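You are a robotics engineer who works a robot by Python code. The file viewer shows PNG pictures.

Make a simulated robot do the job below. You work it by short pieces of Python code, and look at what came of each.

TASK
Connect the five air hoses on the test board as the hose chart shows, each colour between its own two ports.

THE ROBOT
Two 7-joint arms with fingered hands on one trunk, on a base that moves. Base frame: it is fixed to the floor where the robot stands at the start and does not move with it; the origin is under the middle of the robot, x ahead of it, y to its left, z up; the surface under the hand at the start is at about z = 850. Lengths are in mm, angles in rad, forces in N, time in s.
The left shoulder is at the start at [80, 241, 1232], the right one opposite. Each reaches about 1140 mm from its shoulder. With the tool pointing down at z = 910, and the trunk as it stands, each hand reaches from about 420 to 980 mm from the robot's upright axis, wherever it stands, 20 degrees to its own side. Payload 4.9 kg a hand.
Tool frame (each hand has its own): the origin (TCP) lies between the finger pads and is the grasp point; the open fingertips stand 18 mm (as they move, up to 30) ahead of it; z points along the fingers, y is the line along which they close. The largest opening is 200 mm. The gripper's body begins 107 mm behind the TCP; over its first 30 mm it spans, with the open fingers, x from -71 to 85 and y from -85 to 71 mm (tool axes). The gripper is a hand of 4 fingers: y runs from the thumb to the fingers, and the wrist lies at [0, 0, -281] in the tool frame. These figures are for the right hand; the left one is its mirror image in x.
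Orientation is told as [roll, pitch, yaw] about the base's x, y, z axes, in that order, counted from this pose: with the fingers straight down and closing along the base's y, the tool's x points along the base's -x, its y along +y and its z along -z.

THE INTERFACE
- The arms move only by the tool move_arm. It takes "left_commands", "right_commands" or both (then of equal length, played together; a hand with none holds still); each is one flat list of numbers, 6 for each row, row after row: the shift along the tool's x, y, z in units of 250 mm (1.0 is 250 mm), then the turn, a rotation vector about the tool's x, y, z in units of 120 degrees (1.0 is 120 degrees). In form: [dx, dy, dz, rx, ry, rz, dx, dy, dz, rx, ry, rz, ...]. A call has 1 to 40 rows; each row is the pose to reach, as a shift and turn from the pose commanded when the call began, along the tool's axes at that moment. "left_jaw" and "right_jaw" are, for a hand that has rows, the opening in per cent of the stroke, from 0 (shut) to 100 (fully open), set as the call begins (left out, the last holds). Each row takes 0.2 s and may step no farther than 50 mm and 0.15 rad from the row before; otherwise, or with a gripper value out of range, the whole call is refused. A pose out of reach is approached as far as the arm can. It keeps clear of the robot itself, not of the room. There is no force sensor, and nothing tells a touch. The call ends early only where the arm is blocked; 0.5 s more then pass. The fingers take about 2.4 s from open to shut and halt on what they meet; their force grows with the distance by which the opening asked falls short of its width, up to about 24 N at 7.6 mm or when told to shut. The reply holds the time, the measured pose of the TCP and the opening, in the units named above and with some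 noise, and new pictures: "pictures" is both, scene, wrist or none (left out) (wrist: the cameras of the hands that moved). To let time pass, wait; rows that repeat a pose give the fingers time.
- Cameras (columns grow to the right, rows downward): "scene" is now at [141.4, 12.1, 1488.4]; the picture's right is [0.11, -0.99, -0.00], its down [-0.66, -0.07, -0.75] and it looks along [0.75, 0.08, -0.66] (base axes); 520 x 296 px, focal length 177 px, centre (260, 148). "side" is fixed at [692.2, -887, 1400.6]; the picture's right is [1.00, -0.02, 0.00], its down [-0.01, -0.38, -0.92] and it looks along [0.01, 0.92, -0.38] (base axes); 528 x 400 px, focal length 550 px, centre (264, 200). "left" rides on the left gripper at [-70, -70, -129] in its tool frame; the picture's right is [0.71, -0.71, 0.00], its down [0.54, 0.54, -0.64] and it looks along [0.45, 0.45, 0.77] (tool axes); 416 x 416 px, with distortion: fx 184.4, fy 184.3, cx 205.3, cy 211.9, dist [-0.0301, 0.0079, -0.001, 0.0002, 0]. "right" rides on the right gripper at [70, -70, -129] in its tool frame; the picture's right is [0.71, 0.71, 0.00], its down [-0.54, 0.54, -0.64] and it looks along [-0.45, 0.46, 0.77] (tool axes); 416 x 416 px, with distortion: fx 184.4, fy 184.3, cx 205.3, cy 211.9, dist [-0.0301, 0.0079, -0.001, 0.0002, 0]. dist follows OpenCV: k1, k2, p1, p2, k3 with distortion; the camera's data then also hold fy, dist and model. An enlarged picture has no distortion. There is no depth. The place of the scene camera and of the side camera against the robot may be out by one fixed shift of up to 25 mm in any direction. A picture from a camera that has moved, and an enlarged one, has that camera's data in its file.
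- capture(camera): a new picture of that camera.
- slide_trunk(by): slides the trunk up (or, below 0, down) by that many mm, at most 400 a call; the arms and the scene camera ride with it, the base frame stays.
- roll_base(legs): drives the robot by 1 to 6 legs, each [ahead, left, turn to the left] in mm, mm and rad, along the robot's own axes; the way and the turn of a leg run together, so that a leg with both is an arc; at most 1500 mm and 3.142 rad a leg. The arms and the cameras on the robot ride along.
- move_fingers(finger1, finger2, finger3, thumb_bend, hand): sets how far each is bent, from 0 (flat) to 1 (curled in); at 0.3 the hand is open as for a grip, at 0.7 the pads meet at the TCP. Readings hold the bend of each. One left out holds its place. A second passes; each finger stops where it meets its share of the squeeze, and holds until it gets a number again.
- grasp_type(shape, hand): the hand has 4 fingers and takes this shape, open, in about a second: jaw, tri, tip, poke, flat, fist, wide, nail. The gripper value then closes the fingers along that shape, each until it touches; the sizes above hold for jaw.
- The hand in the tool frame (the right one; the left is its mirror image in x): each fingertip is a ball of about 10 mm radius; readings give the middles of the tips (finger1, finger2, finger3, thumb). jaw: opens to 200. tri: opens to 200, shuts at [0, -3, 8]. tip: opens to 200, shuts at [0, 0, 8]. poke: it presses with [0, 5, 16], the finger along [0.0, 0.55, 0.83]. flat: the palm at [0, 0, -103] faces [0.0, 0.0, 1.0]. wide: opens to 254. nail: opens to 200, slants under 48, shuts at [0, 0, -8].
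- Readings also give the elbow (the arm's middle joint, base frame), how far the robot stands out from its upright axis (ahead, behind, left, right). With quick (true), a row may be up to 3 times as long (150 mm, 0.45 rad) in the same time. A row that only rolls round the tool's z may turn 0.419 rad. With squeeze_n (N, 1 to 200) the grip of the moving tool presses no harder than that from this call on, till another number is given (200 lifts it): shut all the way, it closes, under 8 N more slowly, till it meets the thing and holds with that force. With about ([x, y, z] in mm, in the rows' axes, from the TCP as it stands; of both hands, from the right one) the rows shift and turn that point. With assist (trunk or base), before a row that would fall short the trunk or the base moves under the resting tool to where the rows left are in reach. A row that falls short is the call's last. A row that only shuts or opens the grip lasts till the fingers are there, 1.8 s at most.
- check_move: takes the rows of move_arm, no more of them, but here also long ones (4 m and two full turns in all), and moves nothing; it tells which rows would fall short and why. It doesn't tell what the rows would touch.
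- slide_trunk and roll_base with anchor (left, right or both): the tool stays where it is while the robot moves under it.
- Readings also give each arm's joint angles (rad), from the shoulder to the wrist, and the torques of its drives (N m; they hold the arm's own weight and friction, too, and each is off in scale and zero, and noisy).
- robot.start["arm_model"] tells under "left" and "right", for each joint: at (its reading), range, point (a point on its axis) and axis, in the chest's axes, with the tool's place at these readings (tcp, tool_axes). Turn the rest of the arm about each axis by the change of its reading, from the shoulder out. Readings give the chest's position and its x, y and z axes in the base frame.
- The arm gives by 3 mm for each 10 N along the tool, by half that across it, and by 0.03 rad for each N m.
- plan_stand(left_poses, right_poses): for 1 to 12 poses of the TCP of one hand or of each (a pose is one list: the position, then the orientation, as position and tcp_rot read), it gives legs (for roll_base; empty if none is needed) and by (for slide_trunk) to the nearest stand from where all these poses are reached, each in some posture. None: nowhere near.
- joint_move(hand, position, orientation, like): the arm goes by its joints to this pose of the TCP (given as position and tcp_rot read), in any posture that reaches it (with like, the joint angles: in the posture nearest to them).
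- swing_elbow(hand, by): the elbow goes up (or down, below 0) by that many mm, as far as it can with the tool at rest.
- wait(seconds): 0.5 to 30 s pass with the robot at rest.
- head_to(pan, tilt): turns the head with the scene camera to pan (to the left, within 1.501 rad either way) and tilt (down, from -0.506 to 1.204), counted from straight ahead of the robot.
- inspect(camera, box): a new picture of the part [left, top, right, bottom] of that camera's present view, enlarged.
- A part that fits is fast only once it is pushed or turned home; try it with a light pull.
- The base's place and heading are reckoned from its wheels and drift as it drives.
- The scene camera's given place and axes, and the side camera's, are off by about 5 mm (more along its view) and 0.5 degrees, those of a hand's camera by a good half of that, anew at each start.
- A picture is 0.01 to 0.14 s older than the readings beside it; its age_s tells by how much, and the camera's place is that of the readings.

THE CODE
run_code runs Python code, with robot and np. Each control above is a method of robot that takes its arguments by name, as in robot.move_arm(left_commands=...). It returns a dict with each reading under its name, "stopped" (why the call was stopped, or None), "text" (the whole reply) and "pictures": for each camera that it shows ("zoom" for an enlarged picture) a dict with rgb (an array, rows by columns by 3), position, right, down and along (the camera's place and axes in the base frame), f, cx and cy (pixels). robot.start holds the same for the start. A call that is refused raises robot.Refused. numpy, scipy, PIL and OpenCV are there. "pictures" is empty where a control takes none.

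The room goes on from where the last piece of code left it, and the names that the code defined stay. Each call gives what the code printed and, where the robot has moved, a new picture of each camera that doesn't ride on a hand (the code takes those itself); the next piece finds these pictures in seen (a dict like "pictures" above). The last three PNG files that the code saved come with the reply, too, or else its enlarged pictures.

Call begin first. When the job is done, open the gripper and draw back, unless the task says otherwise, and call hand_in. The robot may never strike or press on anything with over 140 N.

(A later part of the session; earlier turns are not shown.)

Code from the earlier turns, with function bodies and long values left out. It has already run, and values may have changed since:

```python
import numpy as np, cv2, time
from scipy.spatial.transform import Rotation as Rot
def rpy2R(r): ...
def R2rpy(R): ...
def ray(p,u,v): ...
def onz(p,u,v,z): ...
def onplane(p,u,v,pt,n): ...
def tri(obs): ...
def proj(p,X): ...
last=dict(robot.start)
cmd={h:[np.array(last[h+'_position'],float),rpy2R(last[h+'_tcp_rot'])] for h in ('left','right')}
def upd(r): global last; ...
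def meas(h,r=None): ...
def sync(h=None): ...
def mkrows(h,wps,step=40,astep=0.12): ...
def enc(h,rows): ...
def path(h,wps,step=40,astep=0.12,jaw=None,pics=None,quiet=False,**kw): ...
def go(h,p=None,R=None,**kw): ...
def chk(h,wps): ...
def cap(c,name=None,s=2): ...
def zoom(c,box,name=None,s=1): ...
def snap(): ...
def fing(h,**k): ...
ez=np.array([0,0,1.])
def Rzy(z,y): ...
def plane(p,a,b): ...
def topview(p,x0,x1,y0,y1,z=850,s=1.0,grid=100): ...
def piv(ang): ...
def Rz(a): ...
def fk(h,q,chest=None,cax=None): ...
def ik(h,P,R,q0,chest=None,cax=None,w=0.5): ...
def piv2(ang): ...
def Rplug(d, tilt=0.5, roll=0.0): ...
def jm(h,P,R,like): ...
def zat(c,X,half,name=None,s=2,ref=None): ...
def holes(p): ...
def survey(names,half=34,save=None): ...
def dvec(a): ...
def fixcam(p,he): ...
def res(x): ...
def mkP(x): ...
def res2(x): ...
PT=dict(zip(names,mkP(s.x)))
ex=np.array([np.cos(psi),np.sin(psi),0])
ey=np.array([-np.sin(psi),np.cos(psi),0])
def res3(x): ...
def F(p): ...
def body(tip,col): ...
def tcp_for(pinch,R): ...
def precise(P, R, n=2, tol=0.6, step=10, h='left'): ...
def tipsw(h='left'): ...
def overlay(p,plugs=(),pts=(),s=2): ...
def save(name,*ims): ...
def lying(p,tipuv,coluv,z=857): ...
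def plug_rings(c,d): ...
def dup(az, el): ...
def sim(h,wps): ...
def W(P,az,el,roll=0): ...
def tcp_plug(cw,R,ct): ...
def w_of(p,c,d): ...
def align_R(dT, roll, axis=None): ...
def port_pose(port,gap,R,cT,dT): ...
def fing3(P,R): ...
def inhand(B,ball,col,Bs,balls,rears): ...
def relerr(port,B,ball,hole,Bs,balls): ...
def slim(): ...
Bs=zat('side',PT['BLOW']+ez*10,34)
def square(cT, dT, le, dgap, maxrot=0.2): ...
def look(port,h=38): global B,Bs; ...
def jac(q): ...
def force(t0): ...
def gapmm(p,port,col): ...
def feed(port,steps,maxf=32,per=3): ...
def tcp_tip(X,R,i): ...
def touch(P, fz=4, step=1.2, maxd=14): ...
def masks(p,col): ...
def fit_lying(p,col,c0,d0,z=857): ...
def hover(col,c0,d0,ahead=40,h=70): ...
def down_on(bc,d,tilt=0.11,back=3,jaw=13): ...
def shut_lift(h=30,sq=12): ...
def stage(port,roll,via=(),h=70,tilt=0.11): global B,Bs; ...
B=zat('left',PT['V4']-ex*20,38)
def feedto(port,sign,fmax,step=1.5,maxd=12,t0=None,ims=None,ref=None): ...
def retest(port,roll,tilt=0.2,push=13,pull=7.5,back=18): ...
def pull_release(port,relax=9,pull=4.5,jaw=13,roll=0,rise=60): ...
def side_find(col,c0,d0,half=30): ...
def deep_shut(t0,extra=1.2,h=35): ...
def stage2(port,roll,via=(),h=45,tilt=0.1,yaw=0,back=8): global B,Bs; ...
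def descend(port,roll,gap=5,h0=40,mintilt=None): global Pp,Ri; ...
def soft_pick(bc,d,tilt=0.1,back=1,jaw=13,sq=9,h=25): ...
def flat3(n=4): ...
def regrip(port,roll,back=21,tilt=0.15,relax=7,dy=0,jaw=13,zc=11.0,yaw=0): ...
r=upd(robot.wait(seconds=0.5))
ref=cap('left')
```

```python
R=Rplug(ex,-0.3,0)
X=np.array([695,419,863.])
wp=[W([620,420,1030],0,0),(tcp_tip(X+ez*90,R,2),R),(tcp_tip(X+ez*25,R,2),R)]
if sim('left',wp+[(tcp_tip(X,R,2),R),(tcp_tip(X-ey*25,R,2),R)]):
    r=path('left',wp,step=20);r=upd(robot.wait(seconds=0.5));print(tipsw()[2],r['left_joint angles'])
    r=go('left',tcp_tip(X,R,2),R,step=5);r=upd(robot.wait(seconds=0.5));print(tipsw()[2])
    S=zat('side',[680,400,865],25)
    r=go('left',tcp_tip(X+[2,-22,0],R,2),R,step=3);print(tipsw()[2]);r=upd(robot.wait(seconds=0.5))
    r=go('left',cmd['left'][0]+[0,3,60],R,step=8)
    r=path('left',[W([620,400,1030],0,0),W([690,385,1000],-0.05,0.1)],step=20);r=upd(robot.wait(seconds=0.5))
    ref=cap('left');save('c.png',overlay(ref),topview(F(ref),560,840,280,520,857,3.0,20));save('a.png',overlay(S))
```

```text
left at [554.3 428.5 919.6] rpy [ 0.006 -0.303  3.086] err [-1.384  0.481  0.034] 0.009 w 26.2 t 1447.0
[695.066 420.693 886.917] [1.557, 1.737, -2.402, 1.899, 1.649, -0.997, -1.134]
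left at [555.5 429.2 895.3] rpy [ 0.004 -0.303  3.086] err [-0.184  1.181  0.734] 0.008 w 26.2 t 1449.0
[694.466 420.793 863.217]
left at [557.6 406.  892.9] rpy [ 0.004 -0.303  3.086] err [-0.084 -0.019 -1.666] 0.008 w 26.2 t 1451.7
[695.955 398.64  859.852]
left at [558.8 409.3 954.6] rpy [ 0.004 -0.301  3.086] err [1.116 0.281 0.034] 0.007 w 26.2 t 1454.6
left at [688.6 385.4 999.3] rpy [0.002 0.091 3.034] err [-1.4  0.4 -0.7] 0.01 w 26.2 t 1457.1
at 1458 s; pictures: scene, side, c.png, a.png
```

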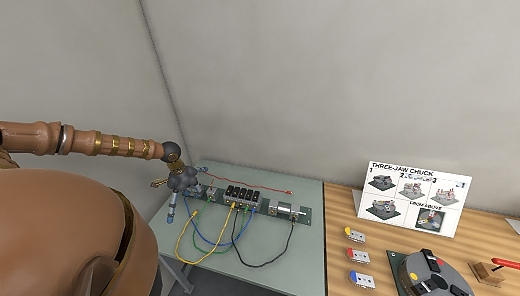

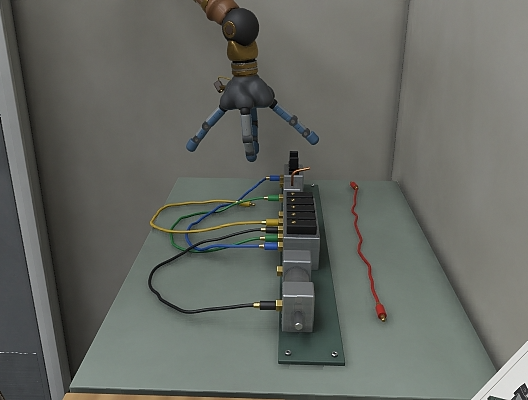

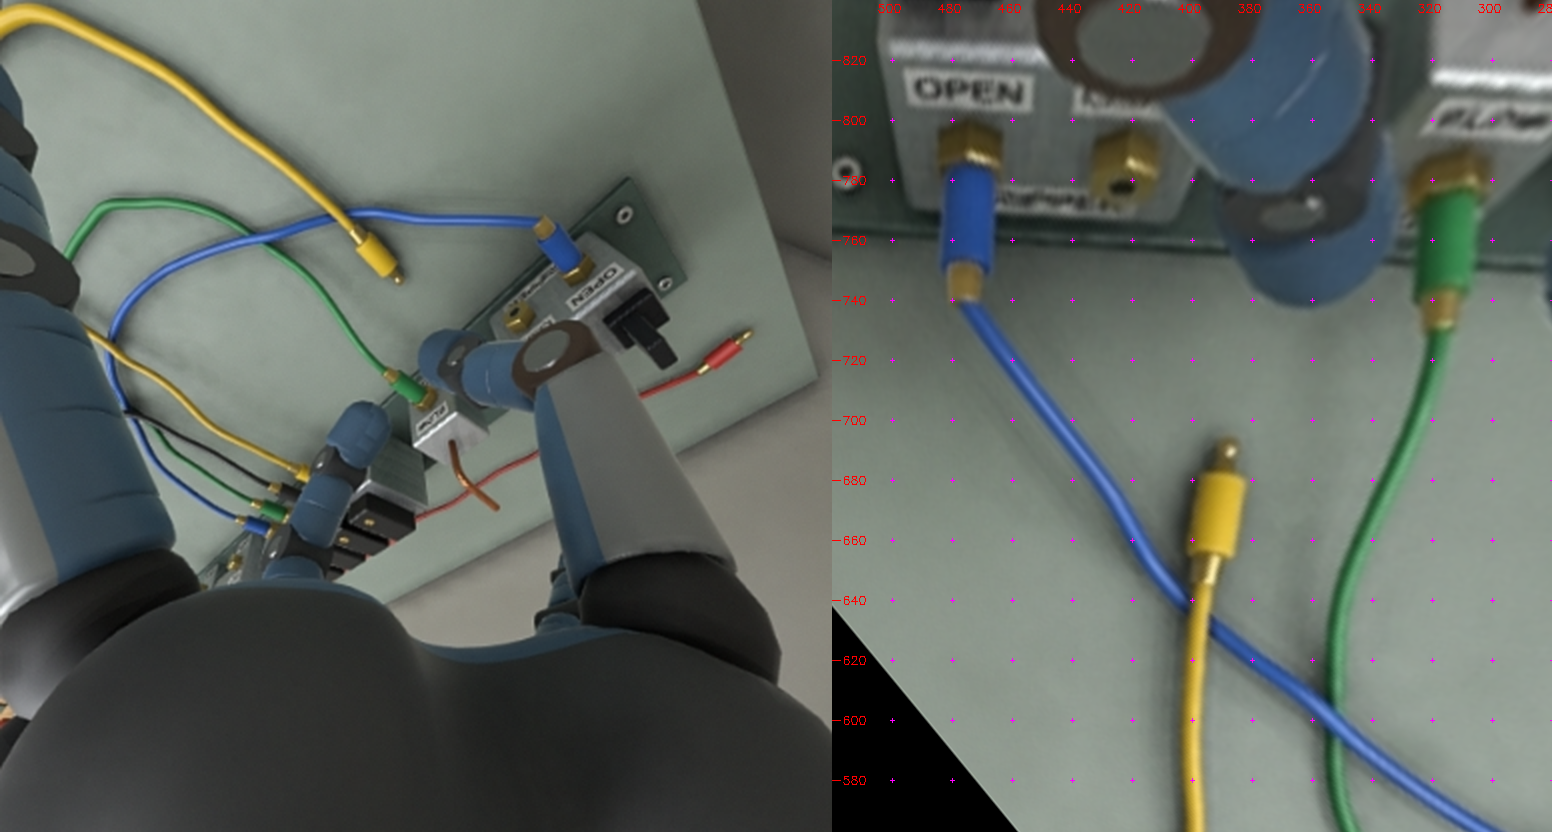

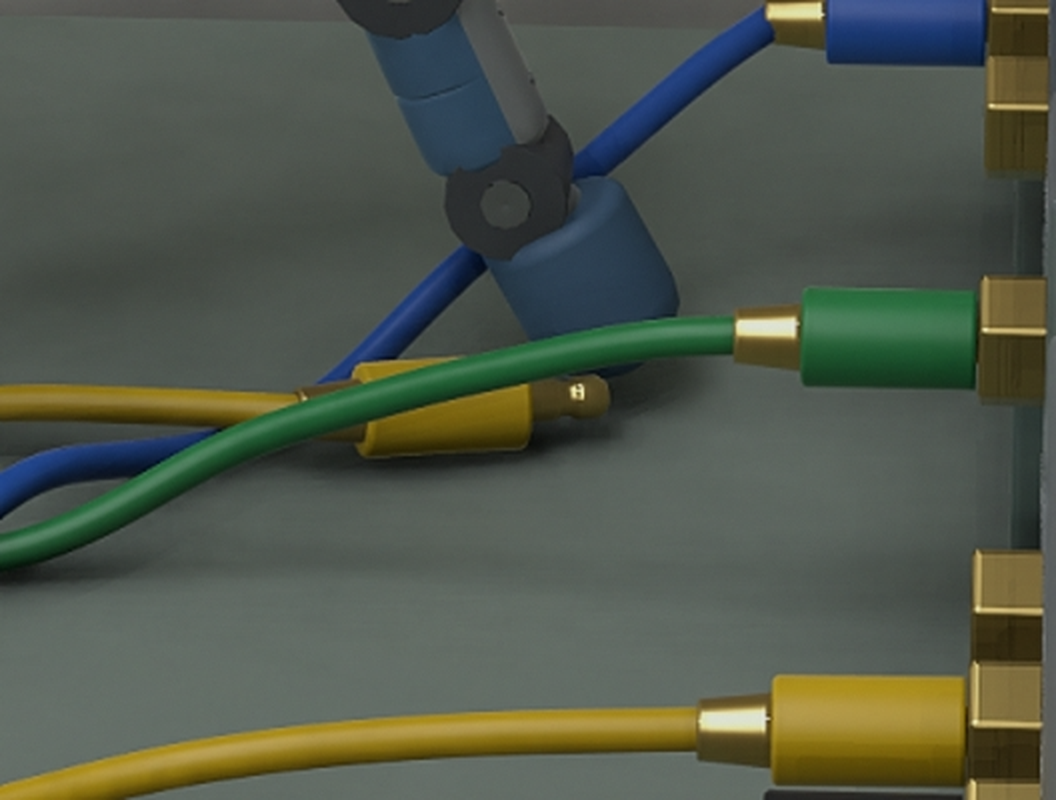

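```python
dd=dup(-0.11,0);R=Rplug(dd,0.09,0)
r=go('left',np.array([674,390,935.]),R,step=12,jaw=11);r=upd(robot.wait(seconds=0.5));print(tipsw())
ref=cap('left');M=zat('left',[669,392,857],42,ref=ref);bc,d=fit_lying(M,'yellow',[669,392],dup(-0.15,0))
sc=cap('scene');Z=zat('scene',[770,380,900],18,ref=sc)
save('a.png',overlay(M,[(bc,d)]),overlay(ref));save('b.png',overlay(Z))
```

```text
left at [673.9 390.2 934.2] rpy [0.001 0.085 2.973] err [-0.1  0.2 -0.8] 0.005 w 21.0 t 1459.3
[[530.827 414.256 932.918]
 [670.765 369.966 926.317]
 [816.04  365.607 958.975]
 [677.348 410.841 925.925]]
plug [666.469 389.159 857.   ] [ 0.987 -0.163  0.   ] score 8902
at 1460 s; pictures: scene, side, a.png, b.png
```

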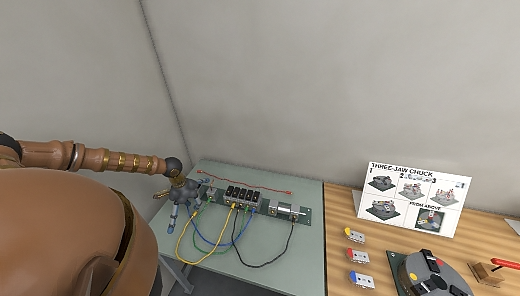

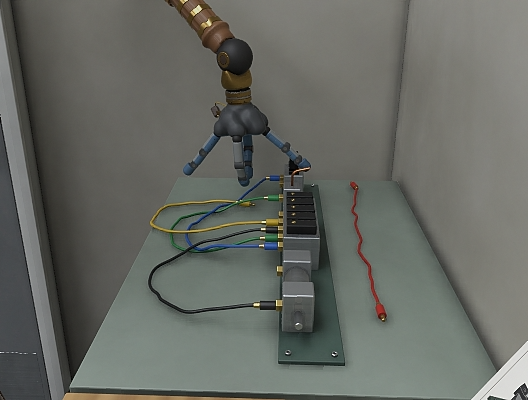

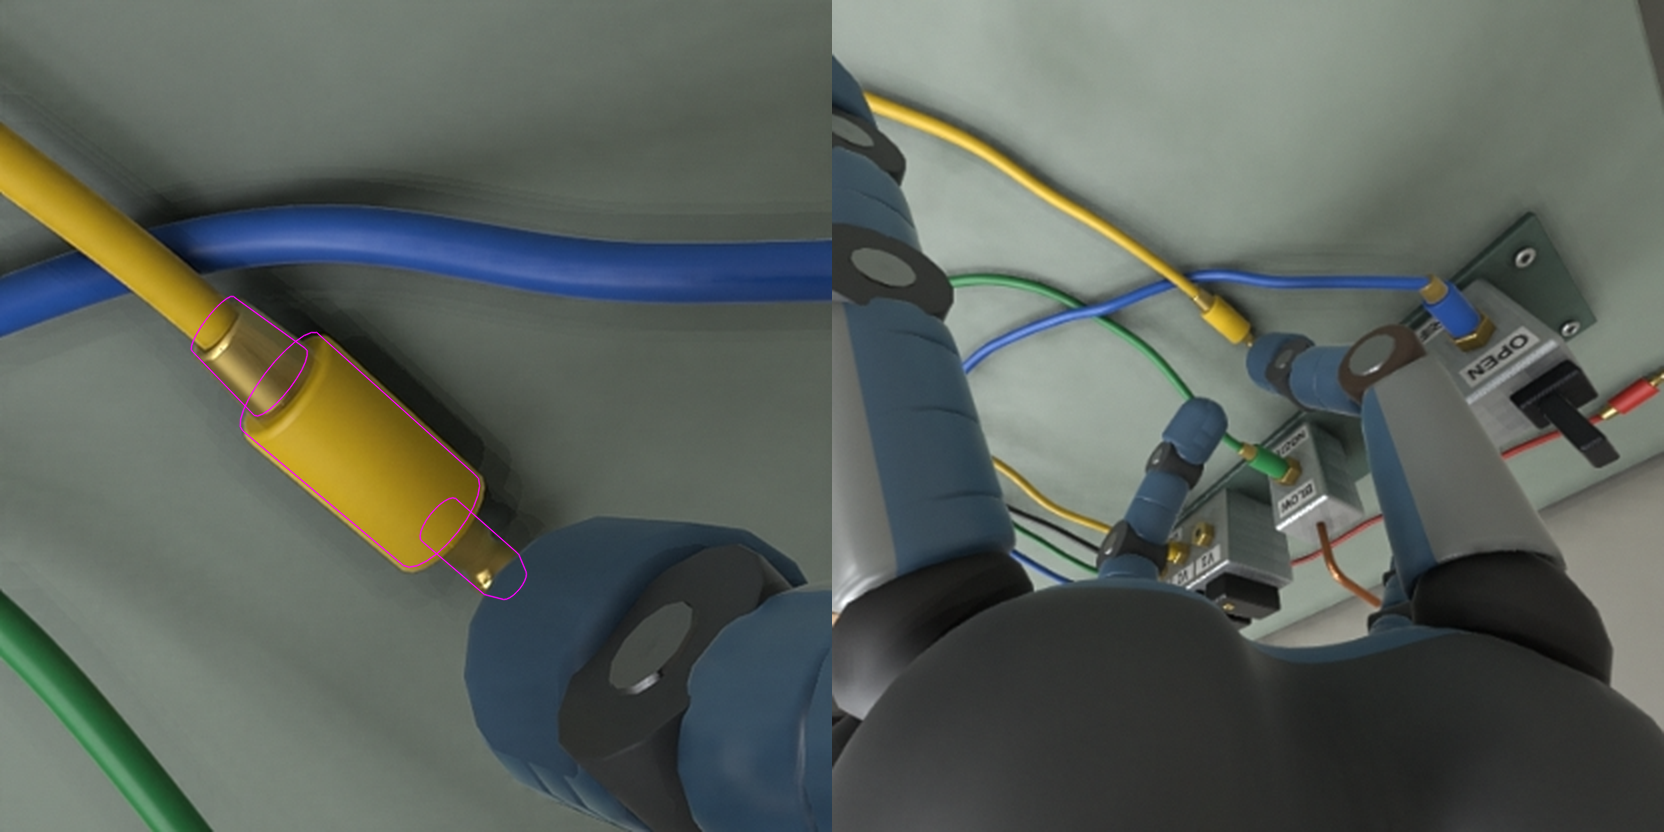

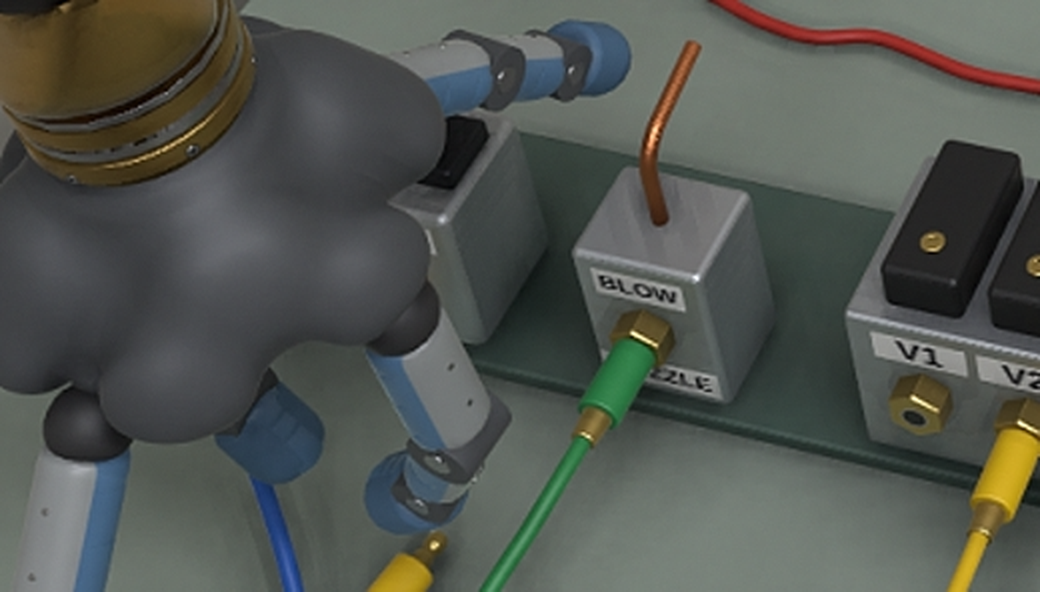

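```python
dd=dup(-0.035,0)
t0=down_on(bc+np.array([0,-0.5,0]),dd,tilt=0.09,back=-2,jaw=11);print(last['left_fingertips'],tipsw())
A=zat('left',bc,45);S=zat('side',[680,390,870],25);save('a.png',overlay(A,[(bc,d)]),overlay(S))
```

```text
precise err [ 1.256  0.063 -0.368] [-0.     0.007  0.001]
touch after 3.6 F [ 0.9  0.9 -4. ] lag 2.1 tips z [869.8 862.8 895.3 861.9]
[[-144.2, 0.0, -11.1], [-0.1, 20.6, 8.0], [146.3, 0.1, -12.5], [0.2, -20.5, 8.8]] [[523.625 401.882 869.807]
 [666.21  367.623 862.76 ]
 [811.706 374.453 895.286]
 [670.463 408.503 861.906]]
at 1466 s; pictures: scene, side, a.png
```

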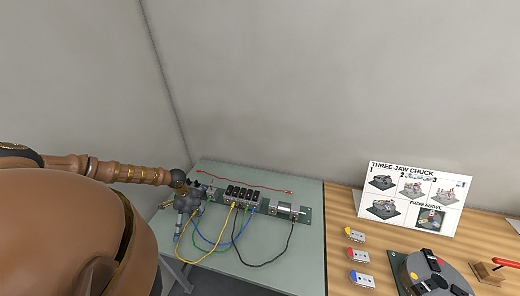

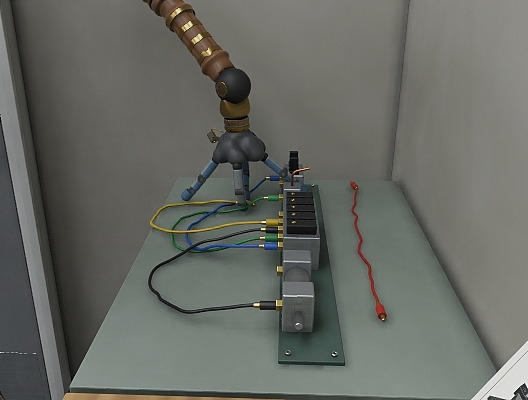

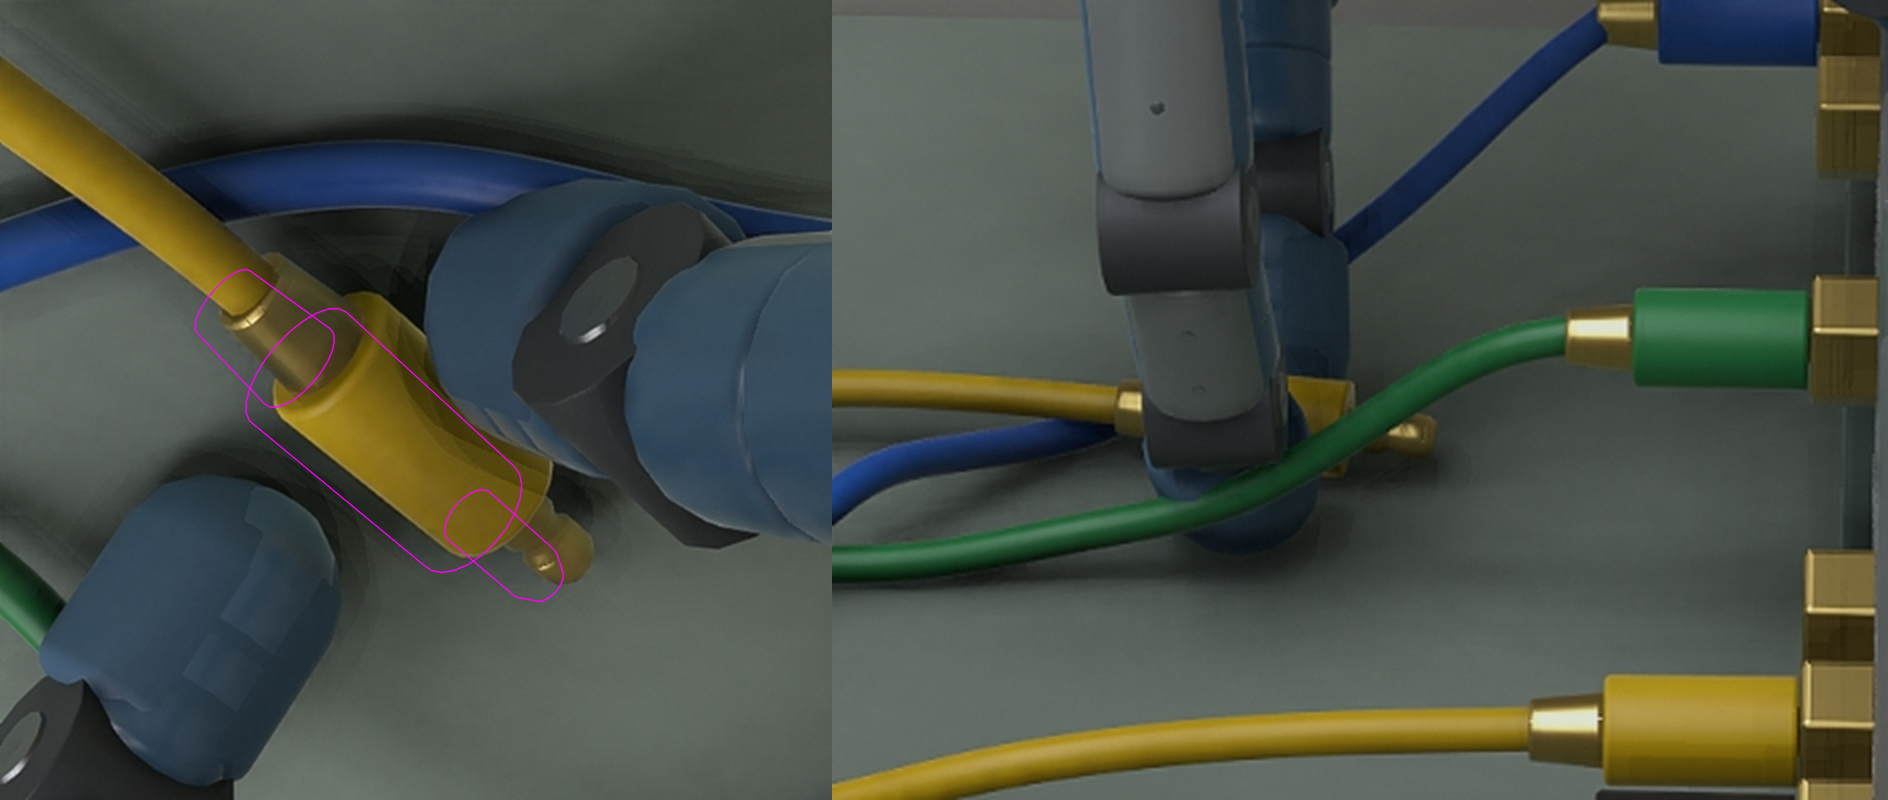

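```python
import inspect as _i
r=go('left',cmd['left'][0]-ez*1.2,quiet=True);print('press',np.round(force(t0),1),np.round(tipsw()[:,2],1))
r=go('left',jaw=0,squeeze_n=10,quiet=True);print('shut',r['left_fingertips'],np.round(force(t0),1))
r=upd(robot.wait(seconds=0.5));A=zat('left',meas('left')[0],45)
r=go('left',cmd['left'][0]+ez*25,step=8,quiet=True);print('lift',r['left_fingertips'],r['left_gripper_width'],r['left_joint angles'])
A2=zat('left',meas('left')[0],45);save('a.png',overlay(A),overlay(A2))
```

```text
press [ 1.4  0.8 -5.2] [867.6 860.5 893.1 859.7]
shut [[-144.2, 0.0, -11.1], [0.0, 15.7, 9.8], [146.3, 0.1, -12.5], [0.3, -15.4, 8.9]] [ 0.3 -0.1 -7.2]
lift [[-117.0, 0.3, 6.5], [1.1, 13.6, 7.8], [114.8, 0.2, 5.8], [0.6, -14.2, 8.4]] 10.0 [1.606, 1.634, -2.292, 1.934, 1.278, -0.805, -0.935]
at 1471 s; pictures: scene, side, a.png
```

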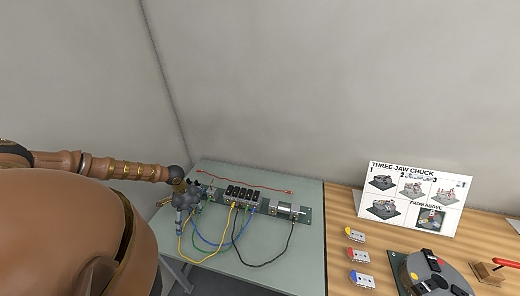

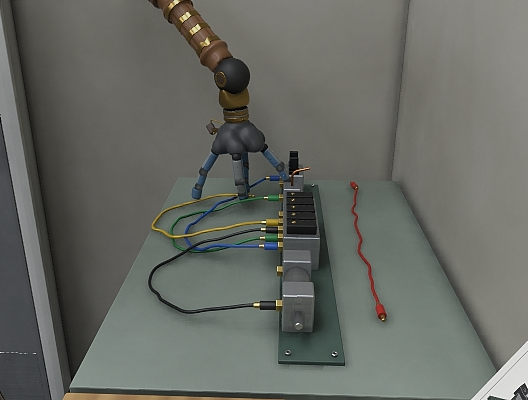

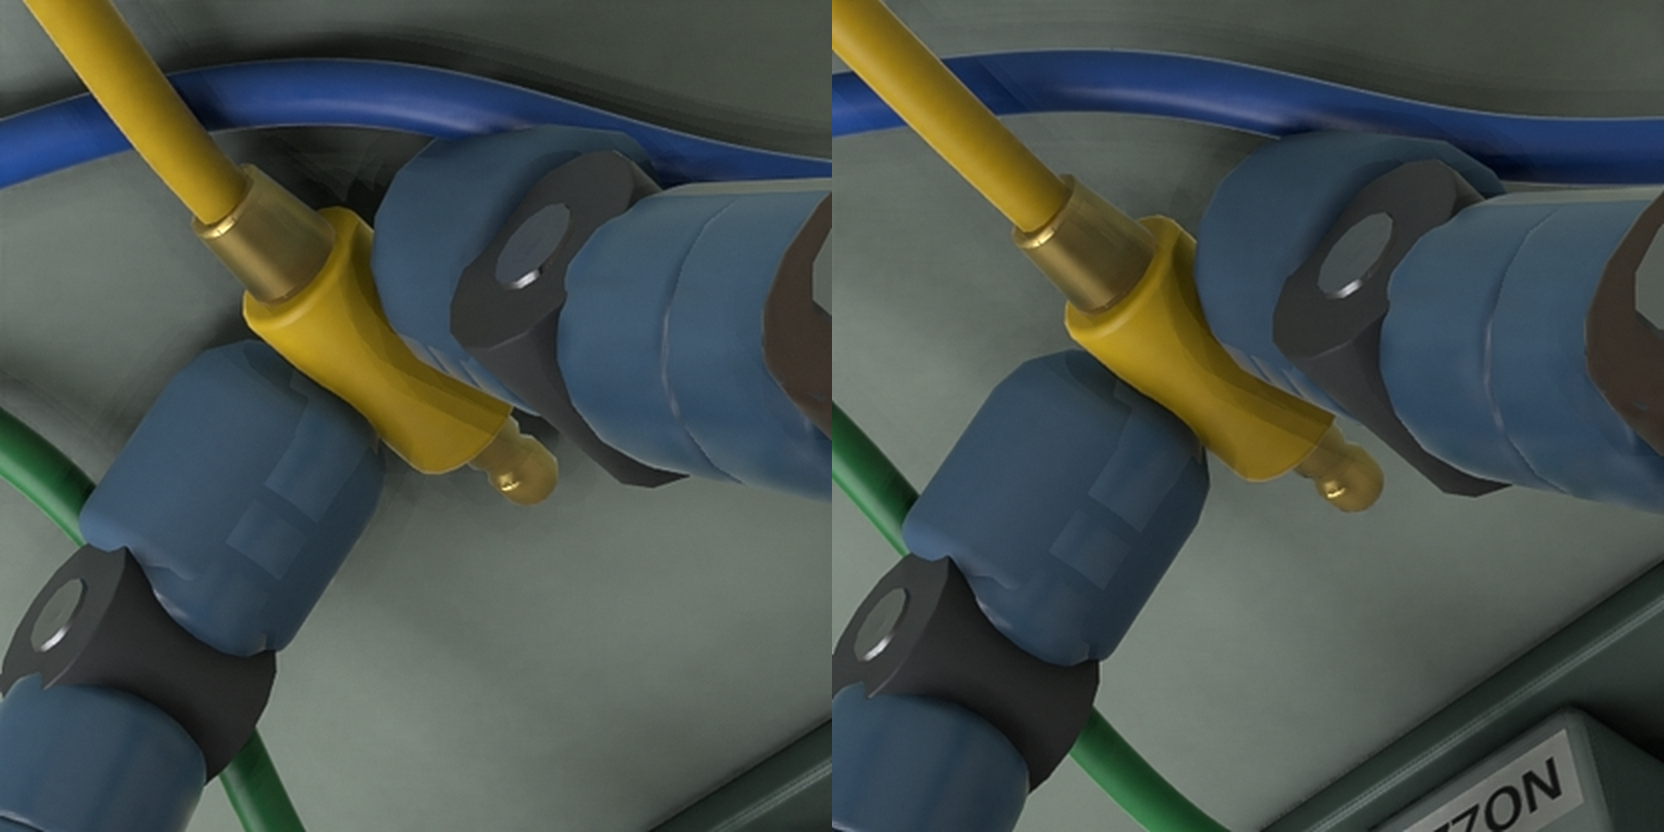

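```python
r=fing('left',finger1=0.0,finger3=0.0)
print(np.round(tipsw(),1))
r=go('left',cmd['left'][0]+ez*70,step=10);print(r['left_fingertips'])
flat3()
print(np.round(tipsw(),1))
A2=zat('left',meas('left')[0],45);save('a.png',overlay(A2),overlay(cap('left')))
```

```text
{'finger1': 0.0, 'finger3': 0.0} [[-127.1, 0.2, -1.3], [1.1, 13.6, 7.8], [127.9, 0.7, -0.8], [0.6, -14.2, 8.4]] [0.19, 0.68, 0.18, 0.68] 113.2
[[541.7 401.1 882. ]
 [668.4 375.8 884.3]
 [794.6 376.9 903.9]
 [670.6 403.5 883.5]]
left at [668.3 388.1 961.8] rpy [0.002 0.088 3.048] err [-0.033 -0.21  -0.403] 0.003 w 113.2 t 1474.0
[[-127.1, 0.2, -1.3], [1.1, 13.6, 7.8], [127.9, 0.7, -0.8], [0.6, -14.2, 8.4]]
{'finger1': 0.0, 'finger3': 0.0} [[-137.4, 0.0, -8.4], [1.1, 13.6, 7.8], [137.4, 0.3, -7.9], [0.6, -14.2, 8.4]] [0.11, 0.68, 0.12, 0.68] 123.8
{'finger1': 0.0, 'finger3': 0.0} [[-140.8, 0.1, -10.0], [1.1, 13.6, 7.8], [140.1, 1.0, -10.2], [0.6, -14.2, 8.4]] [0.0, 0.68, 0.01, 0.68] 127.3
[[527.9 401.1 959.2]
 [668.9 374.3 954. ]
 [806.4 374.1 984.1]
 [671.1 402.  953.2]]
at 1477 s; pictures: scene, side, a.png
```

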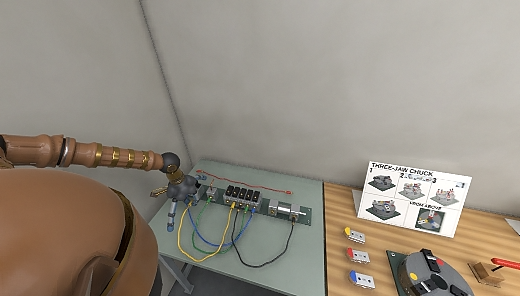

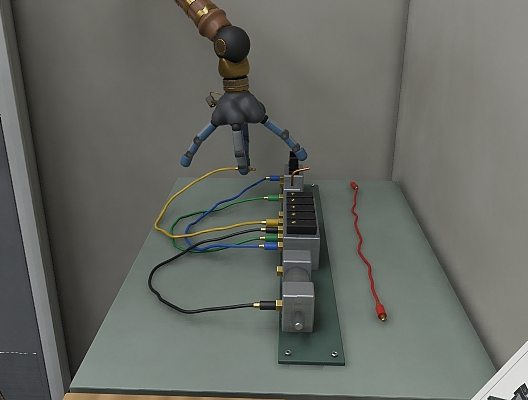

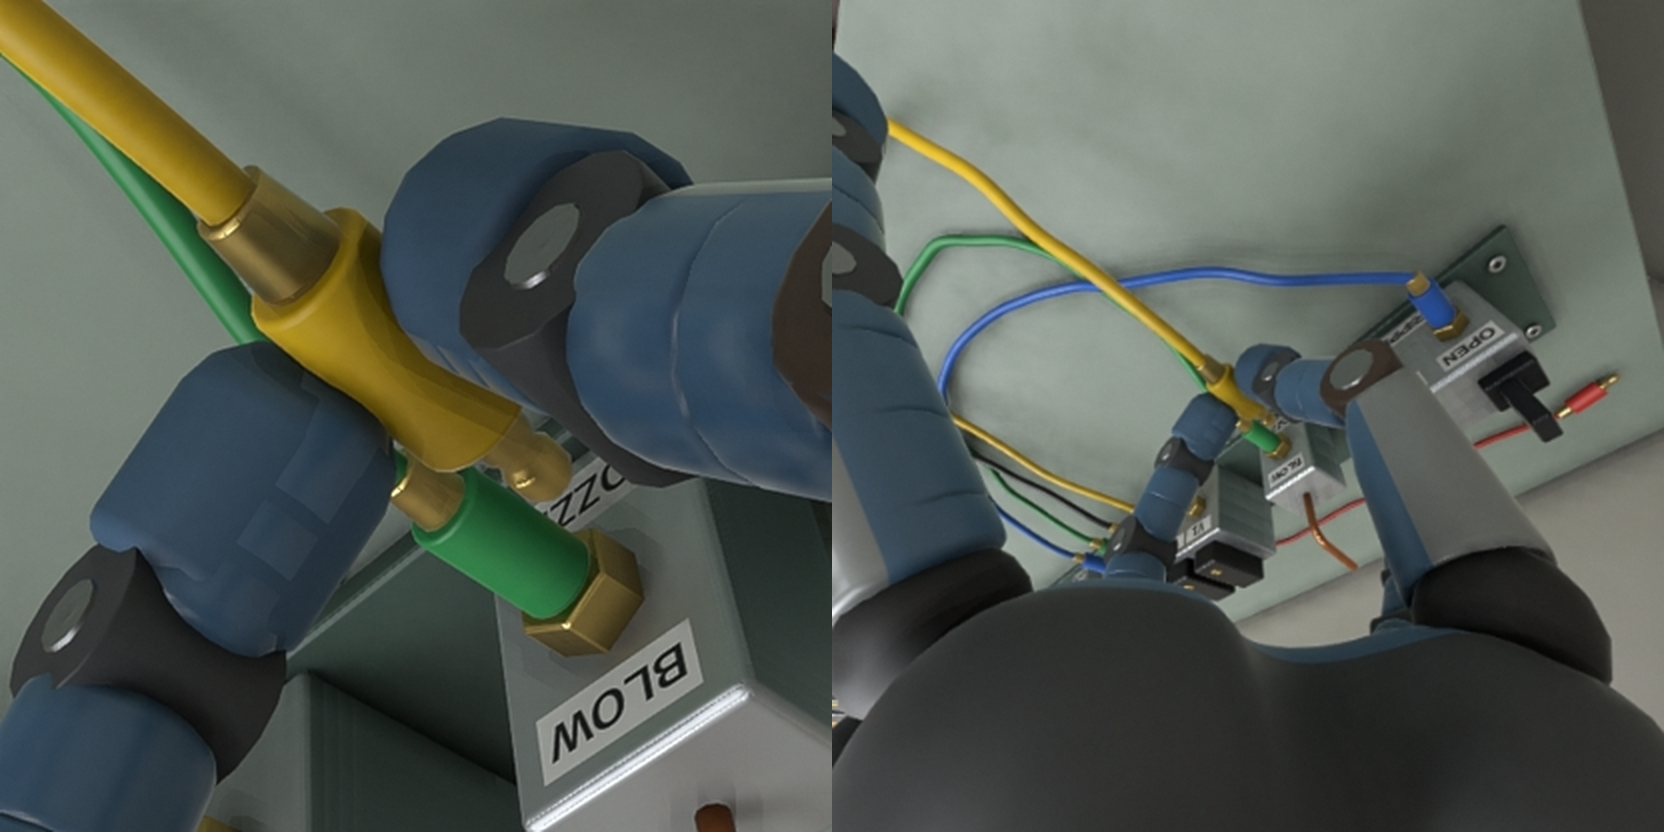

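```python
stage2('CLOSE',-0.22,h=48,tilt=0.12)
```

```text
left at [718.8 418.7 950.3] rpy [-0.219  0.113  3.058] err [ 1.332  0.671 -0.36 ] 0.006 w 127.5 t 1477.9
[[-140.8, 0.1, -10.0], [1.1, 13.6, 7.8], [140.1, 1.0, -10.2], [0.6, -14.2, 8.4]] [1.506, 1.737, -2.251, 1.953, 1.169, -0.942, -0.735]
at 1478 s; pictures: scene, side, a.png
```

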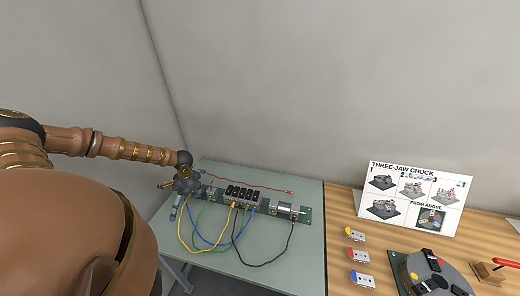

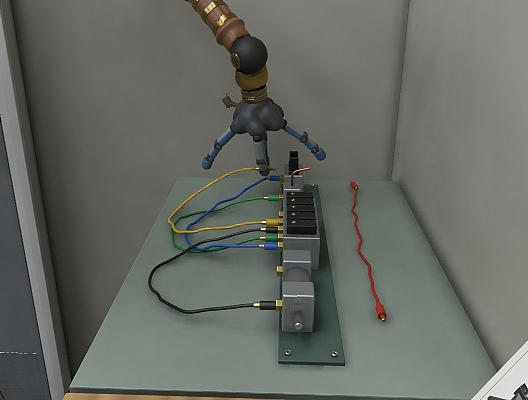

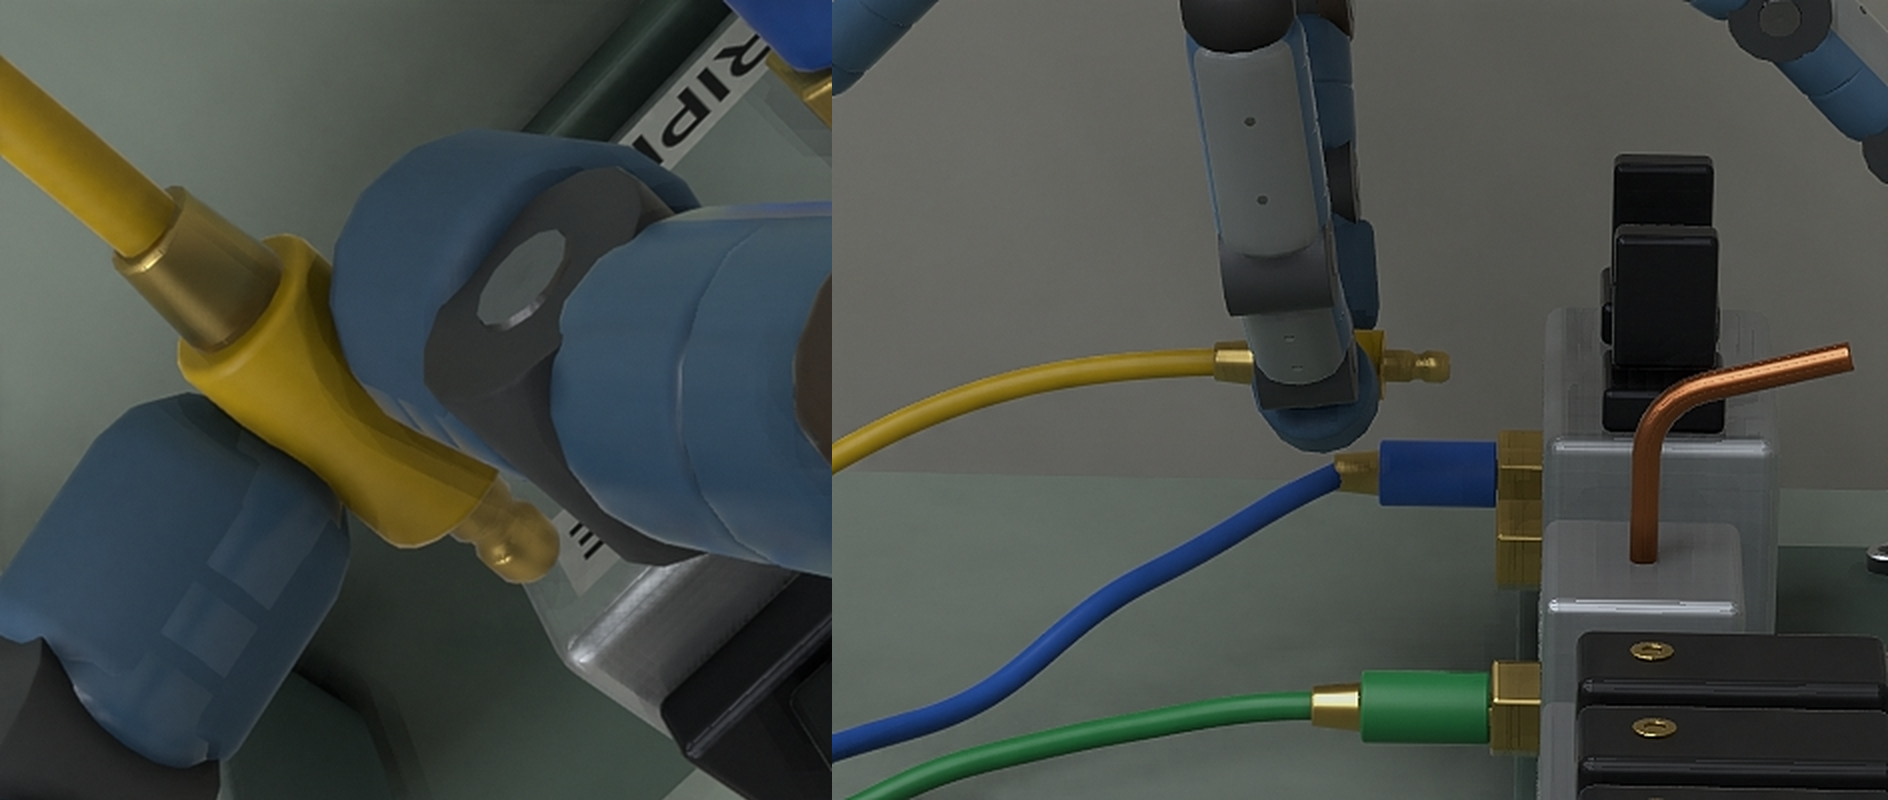

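```python
cT,dT=inhand(B,(521,543),(146,225),Bs,(605,367),(384,362))
descend('CLOSE',-0.22,gap=4,mintilt=0.10)
```

```text
in hand c [-0.761  0.137 14.938] d [0.994 0.063 0.09 ] miss [0.9, 0.9] world d (board) [ 0.998 -0.065  0.011] plane angle 85.0
tilt 0.09 0.1 f3 [[ 770.073  405.35  1010.238]
 [ 818.082  412.491  978.237]
 [ 863.779  421.64   932.19 ]]
F [-0.3  0.1  0.4] [[-140.8, 0.1, -10.0], [1.1, 13.6, 7.8], [140.1, 1.0, -10.2], [0.6, -14.2, 8.4]]
precise err [-0.024  0.578  0.894] [-0.004  0.005  0.001]
F [-0.6 -0.1  0.8]
at 1484 s; pictures: scene, side, a.png
```

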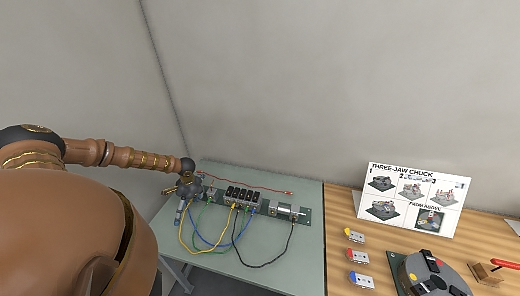

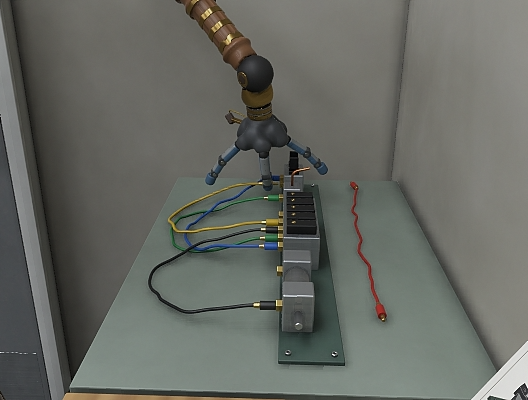

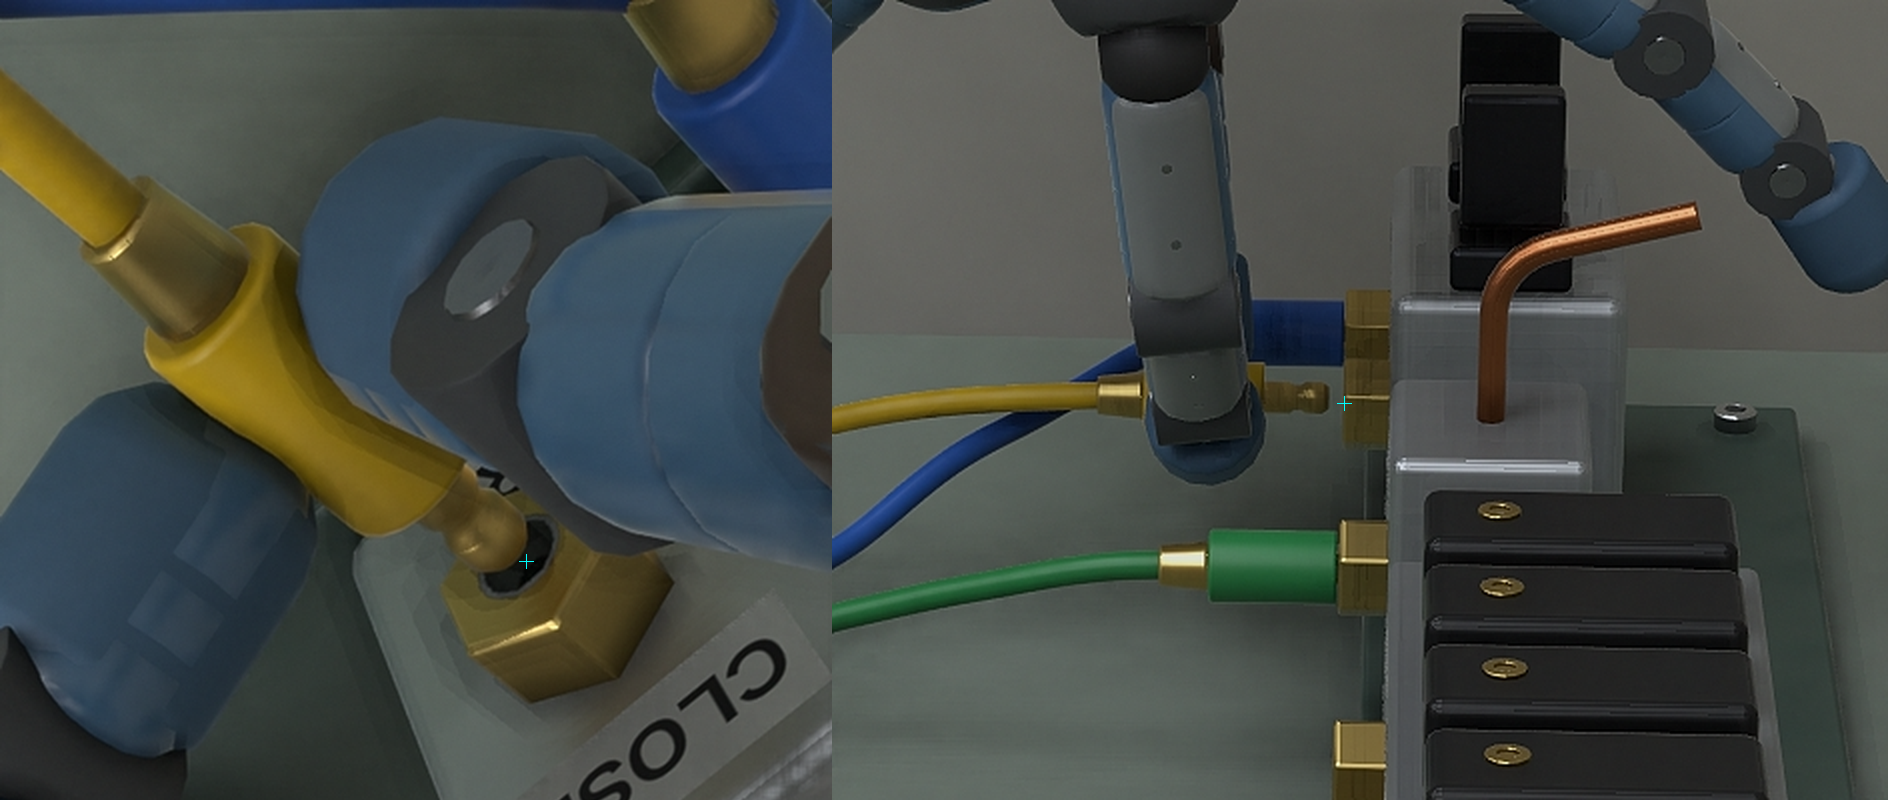

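```python
le,gap=relerr('CLOSE',B,(489,533),(518,555),Bs,(483,398))
print(le,gap)
```

```text
hole [756.961 428.59  892.311] [0.5, 0.5] ball [751.092 429.085 893.699] [0.1, 0.1] ball-hole lateral (y,z) [0.145 1.422] gap 2.6
[0.009 0.145 1.422] 2.5874815628345456
at 1484 s; pictures: none, as the robot has not moved
```

```python
square(cT,dT,le,gap-0.3,maxrot=0.02)
feed('CLOSE',[2.5,5,8,11,13,15],maxf=8)
```

```text
turn 0.005
2.5 moved [ 3.3 -0.8  1.7] F [ 0.6  0.7 -0.1] [1.1, 13.6, 7.8] [0.6, -14.2, 8.4]
5 moved [ 3.3 -0.4  0.4] F [ 2.7  0.1 -0.3] [0.0, 14.0, 7.7] [0.6, -14.2, 8.4]
8 moved [ 6.4  0.1 -0.4] F [ 5.  -0.  -1.6] [-1.1, 14.5, 8.3] [0.5, -12.9, 8.0]
11 moved [ 9.6 -0.4  0.9] F [ 4.2 -0.4 -0.7] [-2.4, 13.8, 8.4] [0.5, -12.9, 8.0]
13 moved [12.  -0.1  0.9] F [ 5.3 -0.1 -0.2] [-2.9, 13.9, 6.9] [0.5, -12.9, 8.0]
15 moved [13.2 -1.1  0.7] F [ 7.2 -0.1 -1. ] [-3.6, 13.7, 7.4] [0.5, -12.9, 8.0]
at 1492 s; pictures: scene, side, b.png, a.png
```

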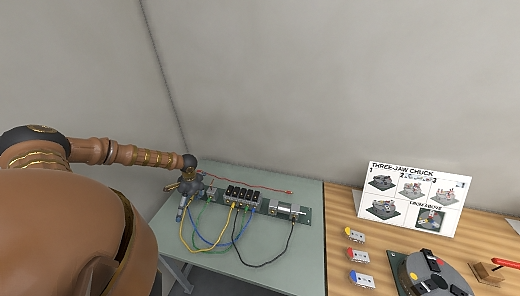

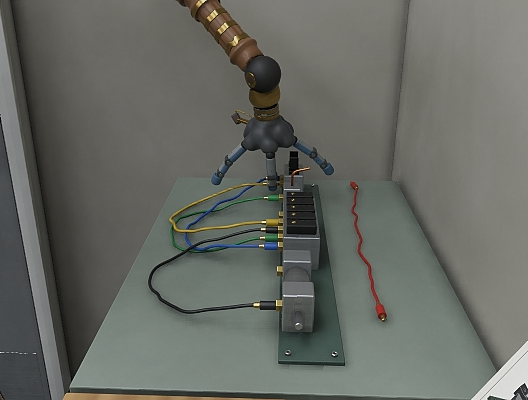

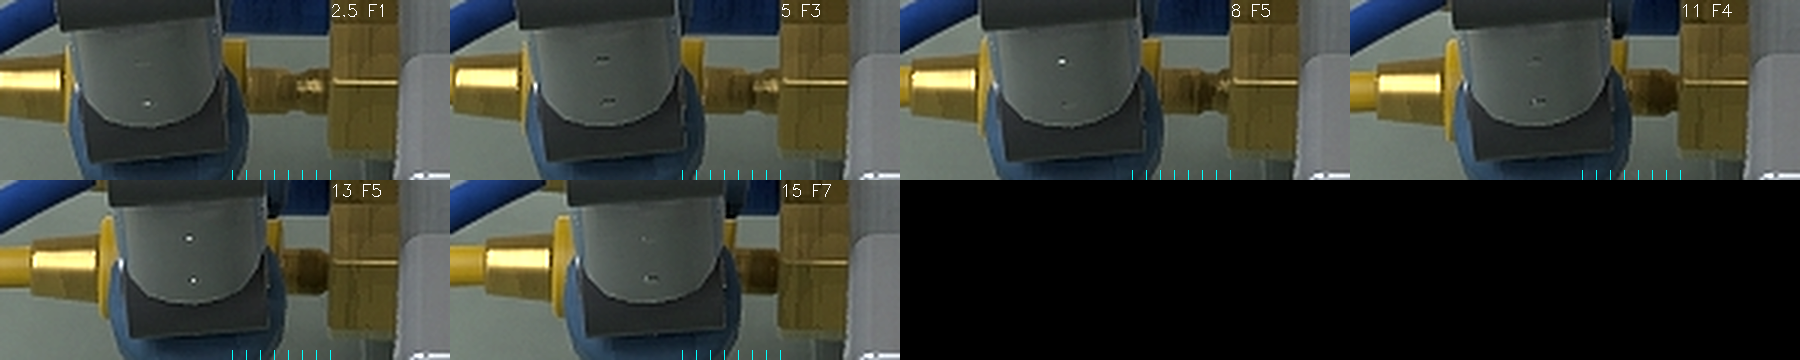

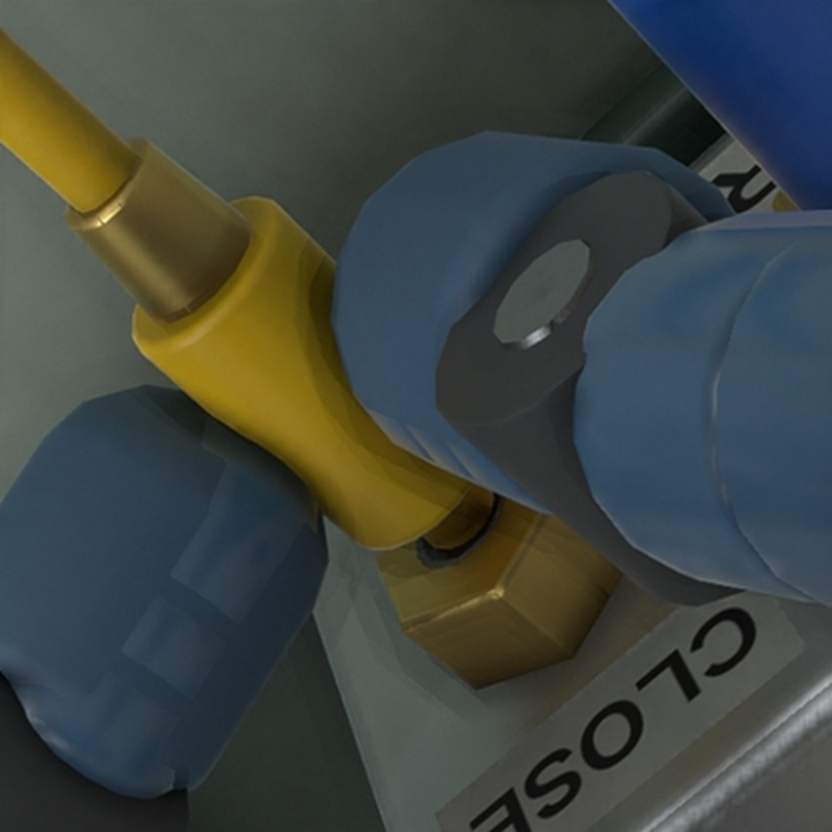

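```python
regrip('CLOSE',-0.22,back=21,tilt=0.16,relax=4.5,jaw=11,zc=11,yaw=0.1)
feed('CLOSE',[3,6,8,10,12,14,16],maxf=19)
```

```text
precise err [-0.141 -0.444 -1.639] [-0.002  0.004  0.006]
{'finger1': 0.0, 'finger3': 0.0} [[-140.2, 0.0, -10.0], [0.0, 13.3, 7.9], [138.7, 0.6, -9.0], [0.1, -14.9, 7.3]] [0.02, 0.69, 0.1, 0.67] 126.6
3 moved [0.8 0.7 0.2] F [ 7.  -1.7 -1.8] [-1.1, 14.2, 8.1] [0.1, -14.9, 7.3]
6 moved [1.8 0.2 0. ] F [10.9 -2.7 -2.1] [-1.1, 14.2, 8.1] [0.1, -14.9, 7.3]
8 moved [ 3.5  0.1 -0.3] F [13.3 -2.5 -3. ] [-1.5, 14.2, 7.5] [0.1, -14.9, 7.3]
10 moved [6.3 0.6 0.2] F [14.3 -2.9 -2.8] [-2.5, 13.3, 7.6] [0.1, -14.9, 7.3]
12 moved [8.2 1.  1.1] F [15.1 -3.  -2. ] [-5.4, 12.9, 7.7] [0.1, -14.9, 7.3]
14 moved [7.5 1.  0.7] F [16.2 -2.6 -2.5] [-6.1, 13.1, 7.6] [0.1, -14.9, 7.3]
16 moved [10.6  1.3  0.8] F [17.  -2.6 -3. ] [-7.7, 13.0, 6.7] [0.1, -14.9, 7.3]
at 1511 s; pictures: scene, side, c.png, b.png, a.png
```

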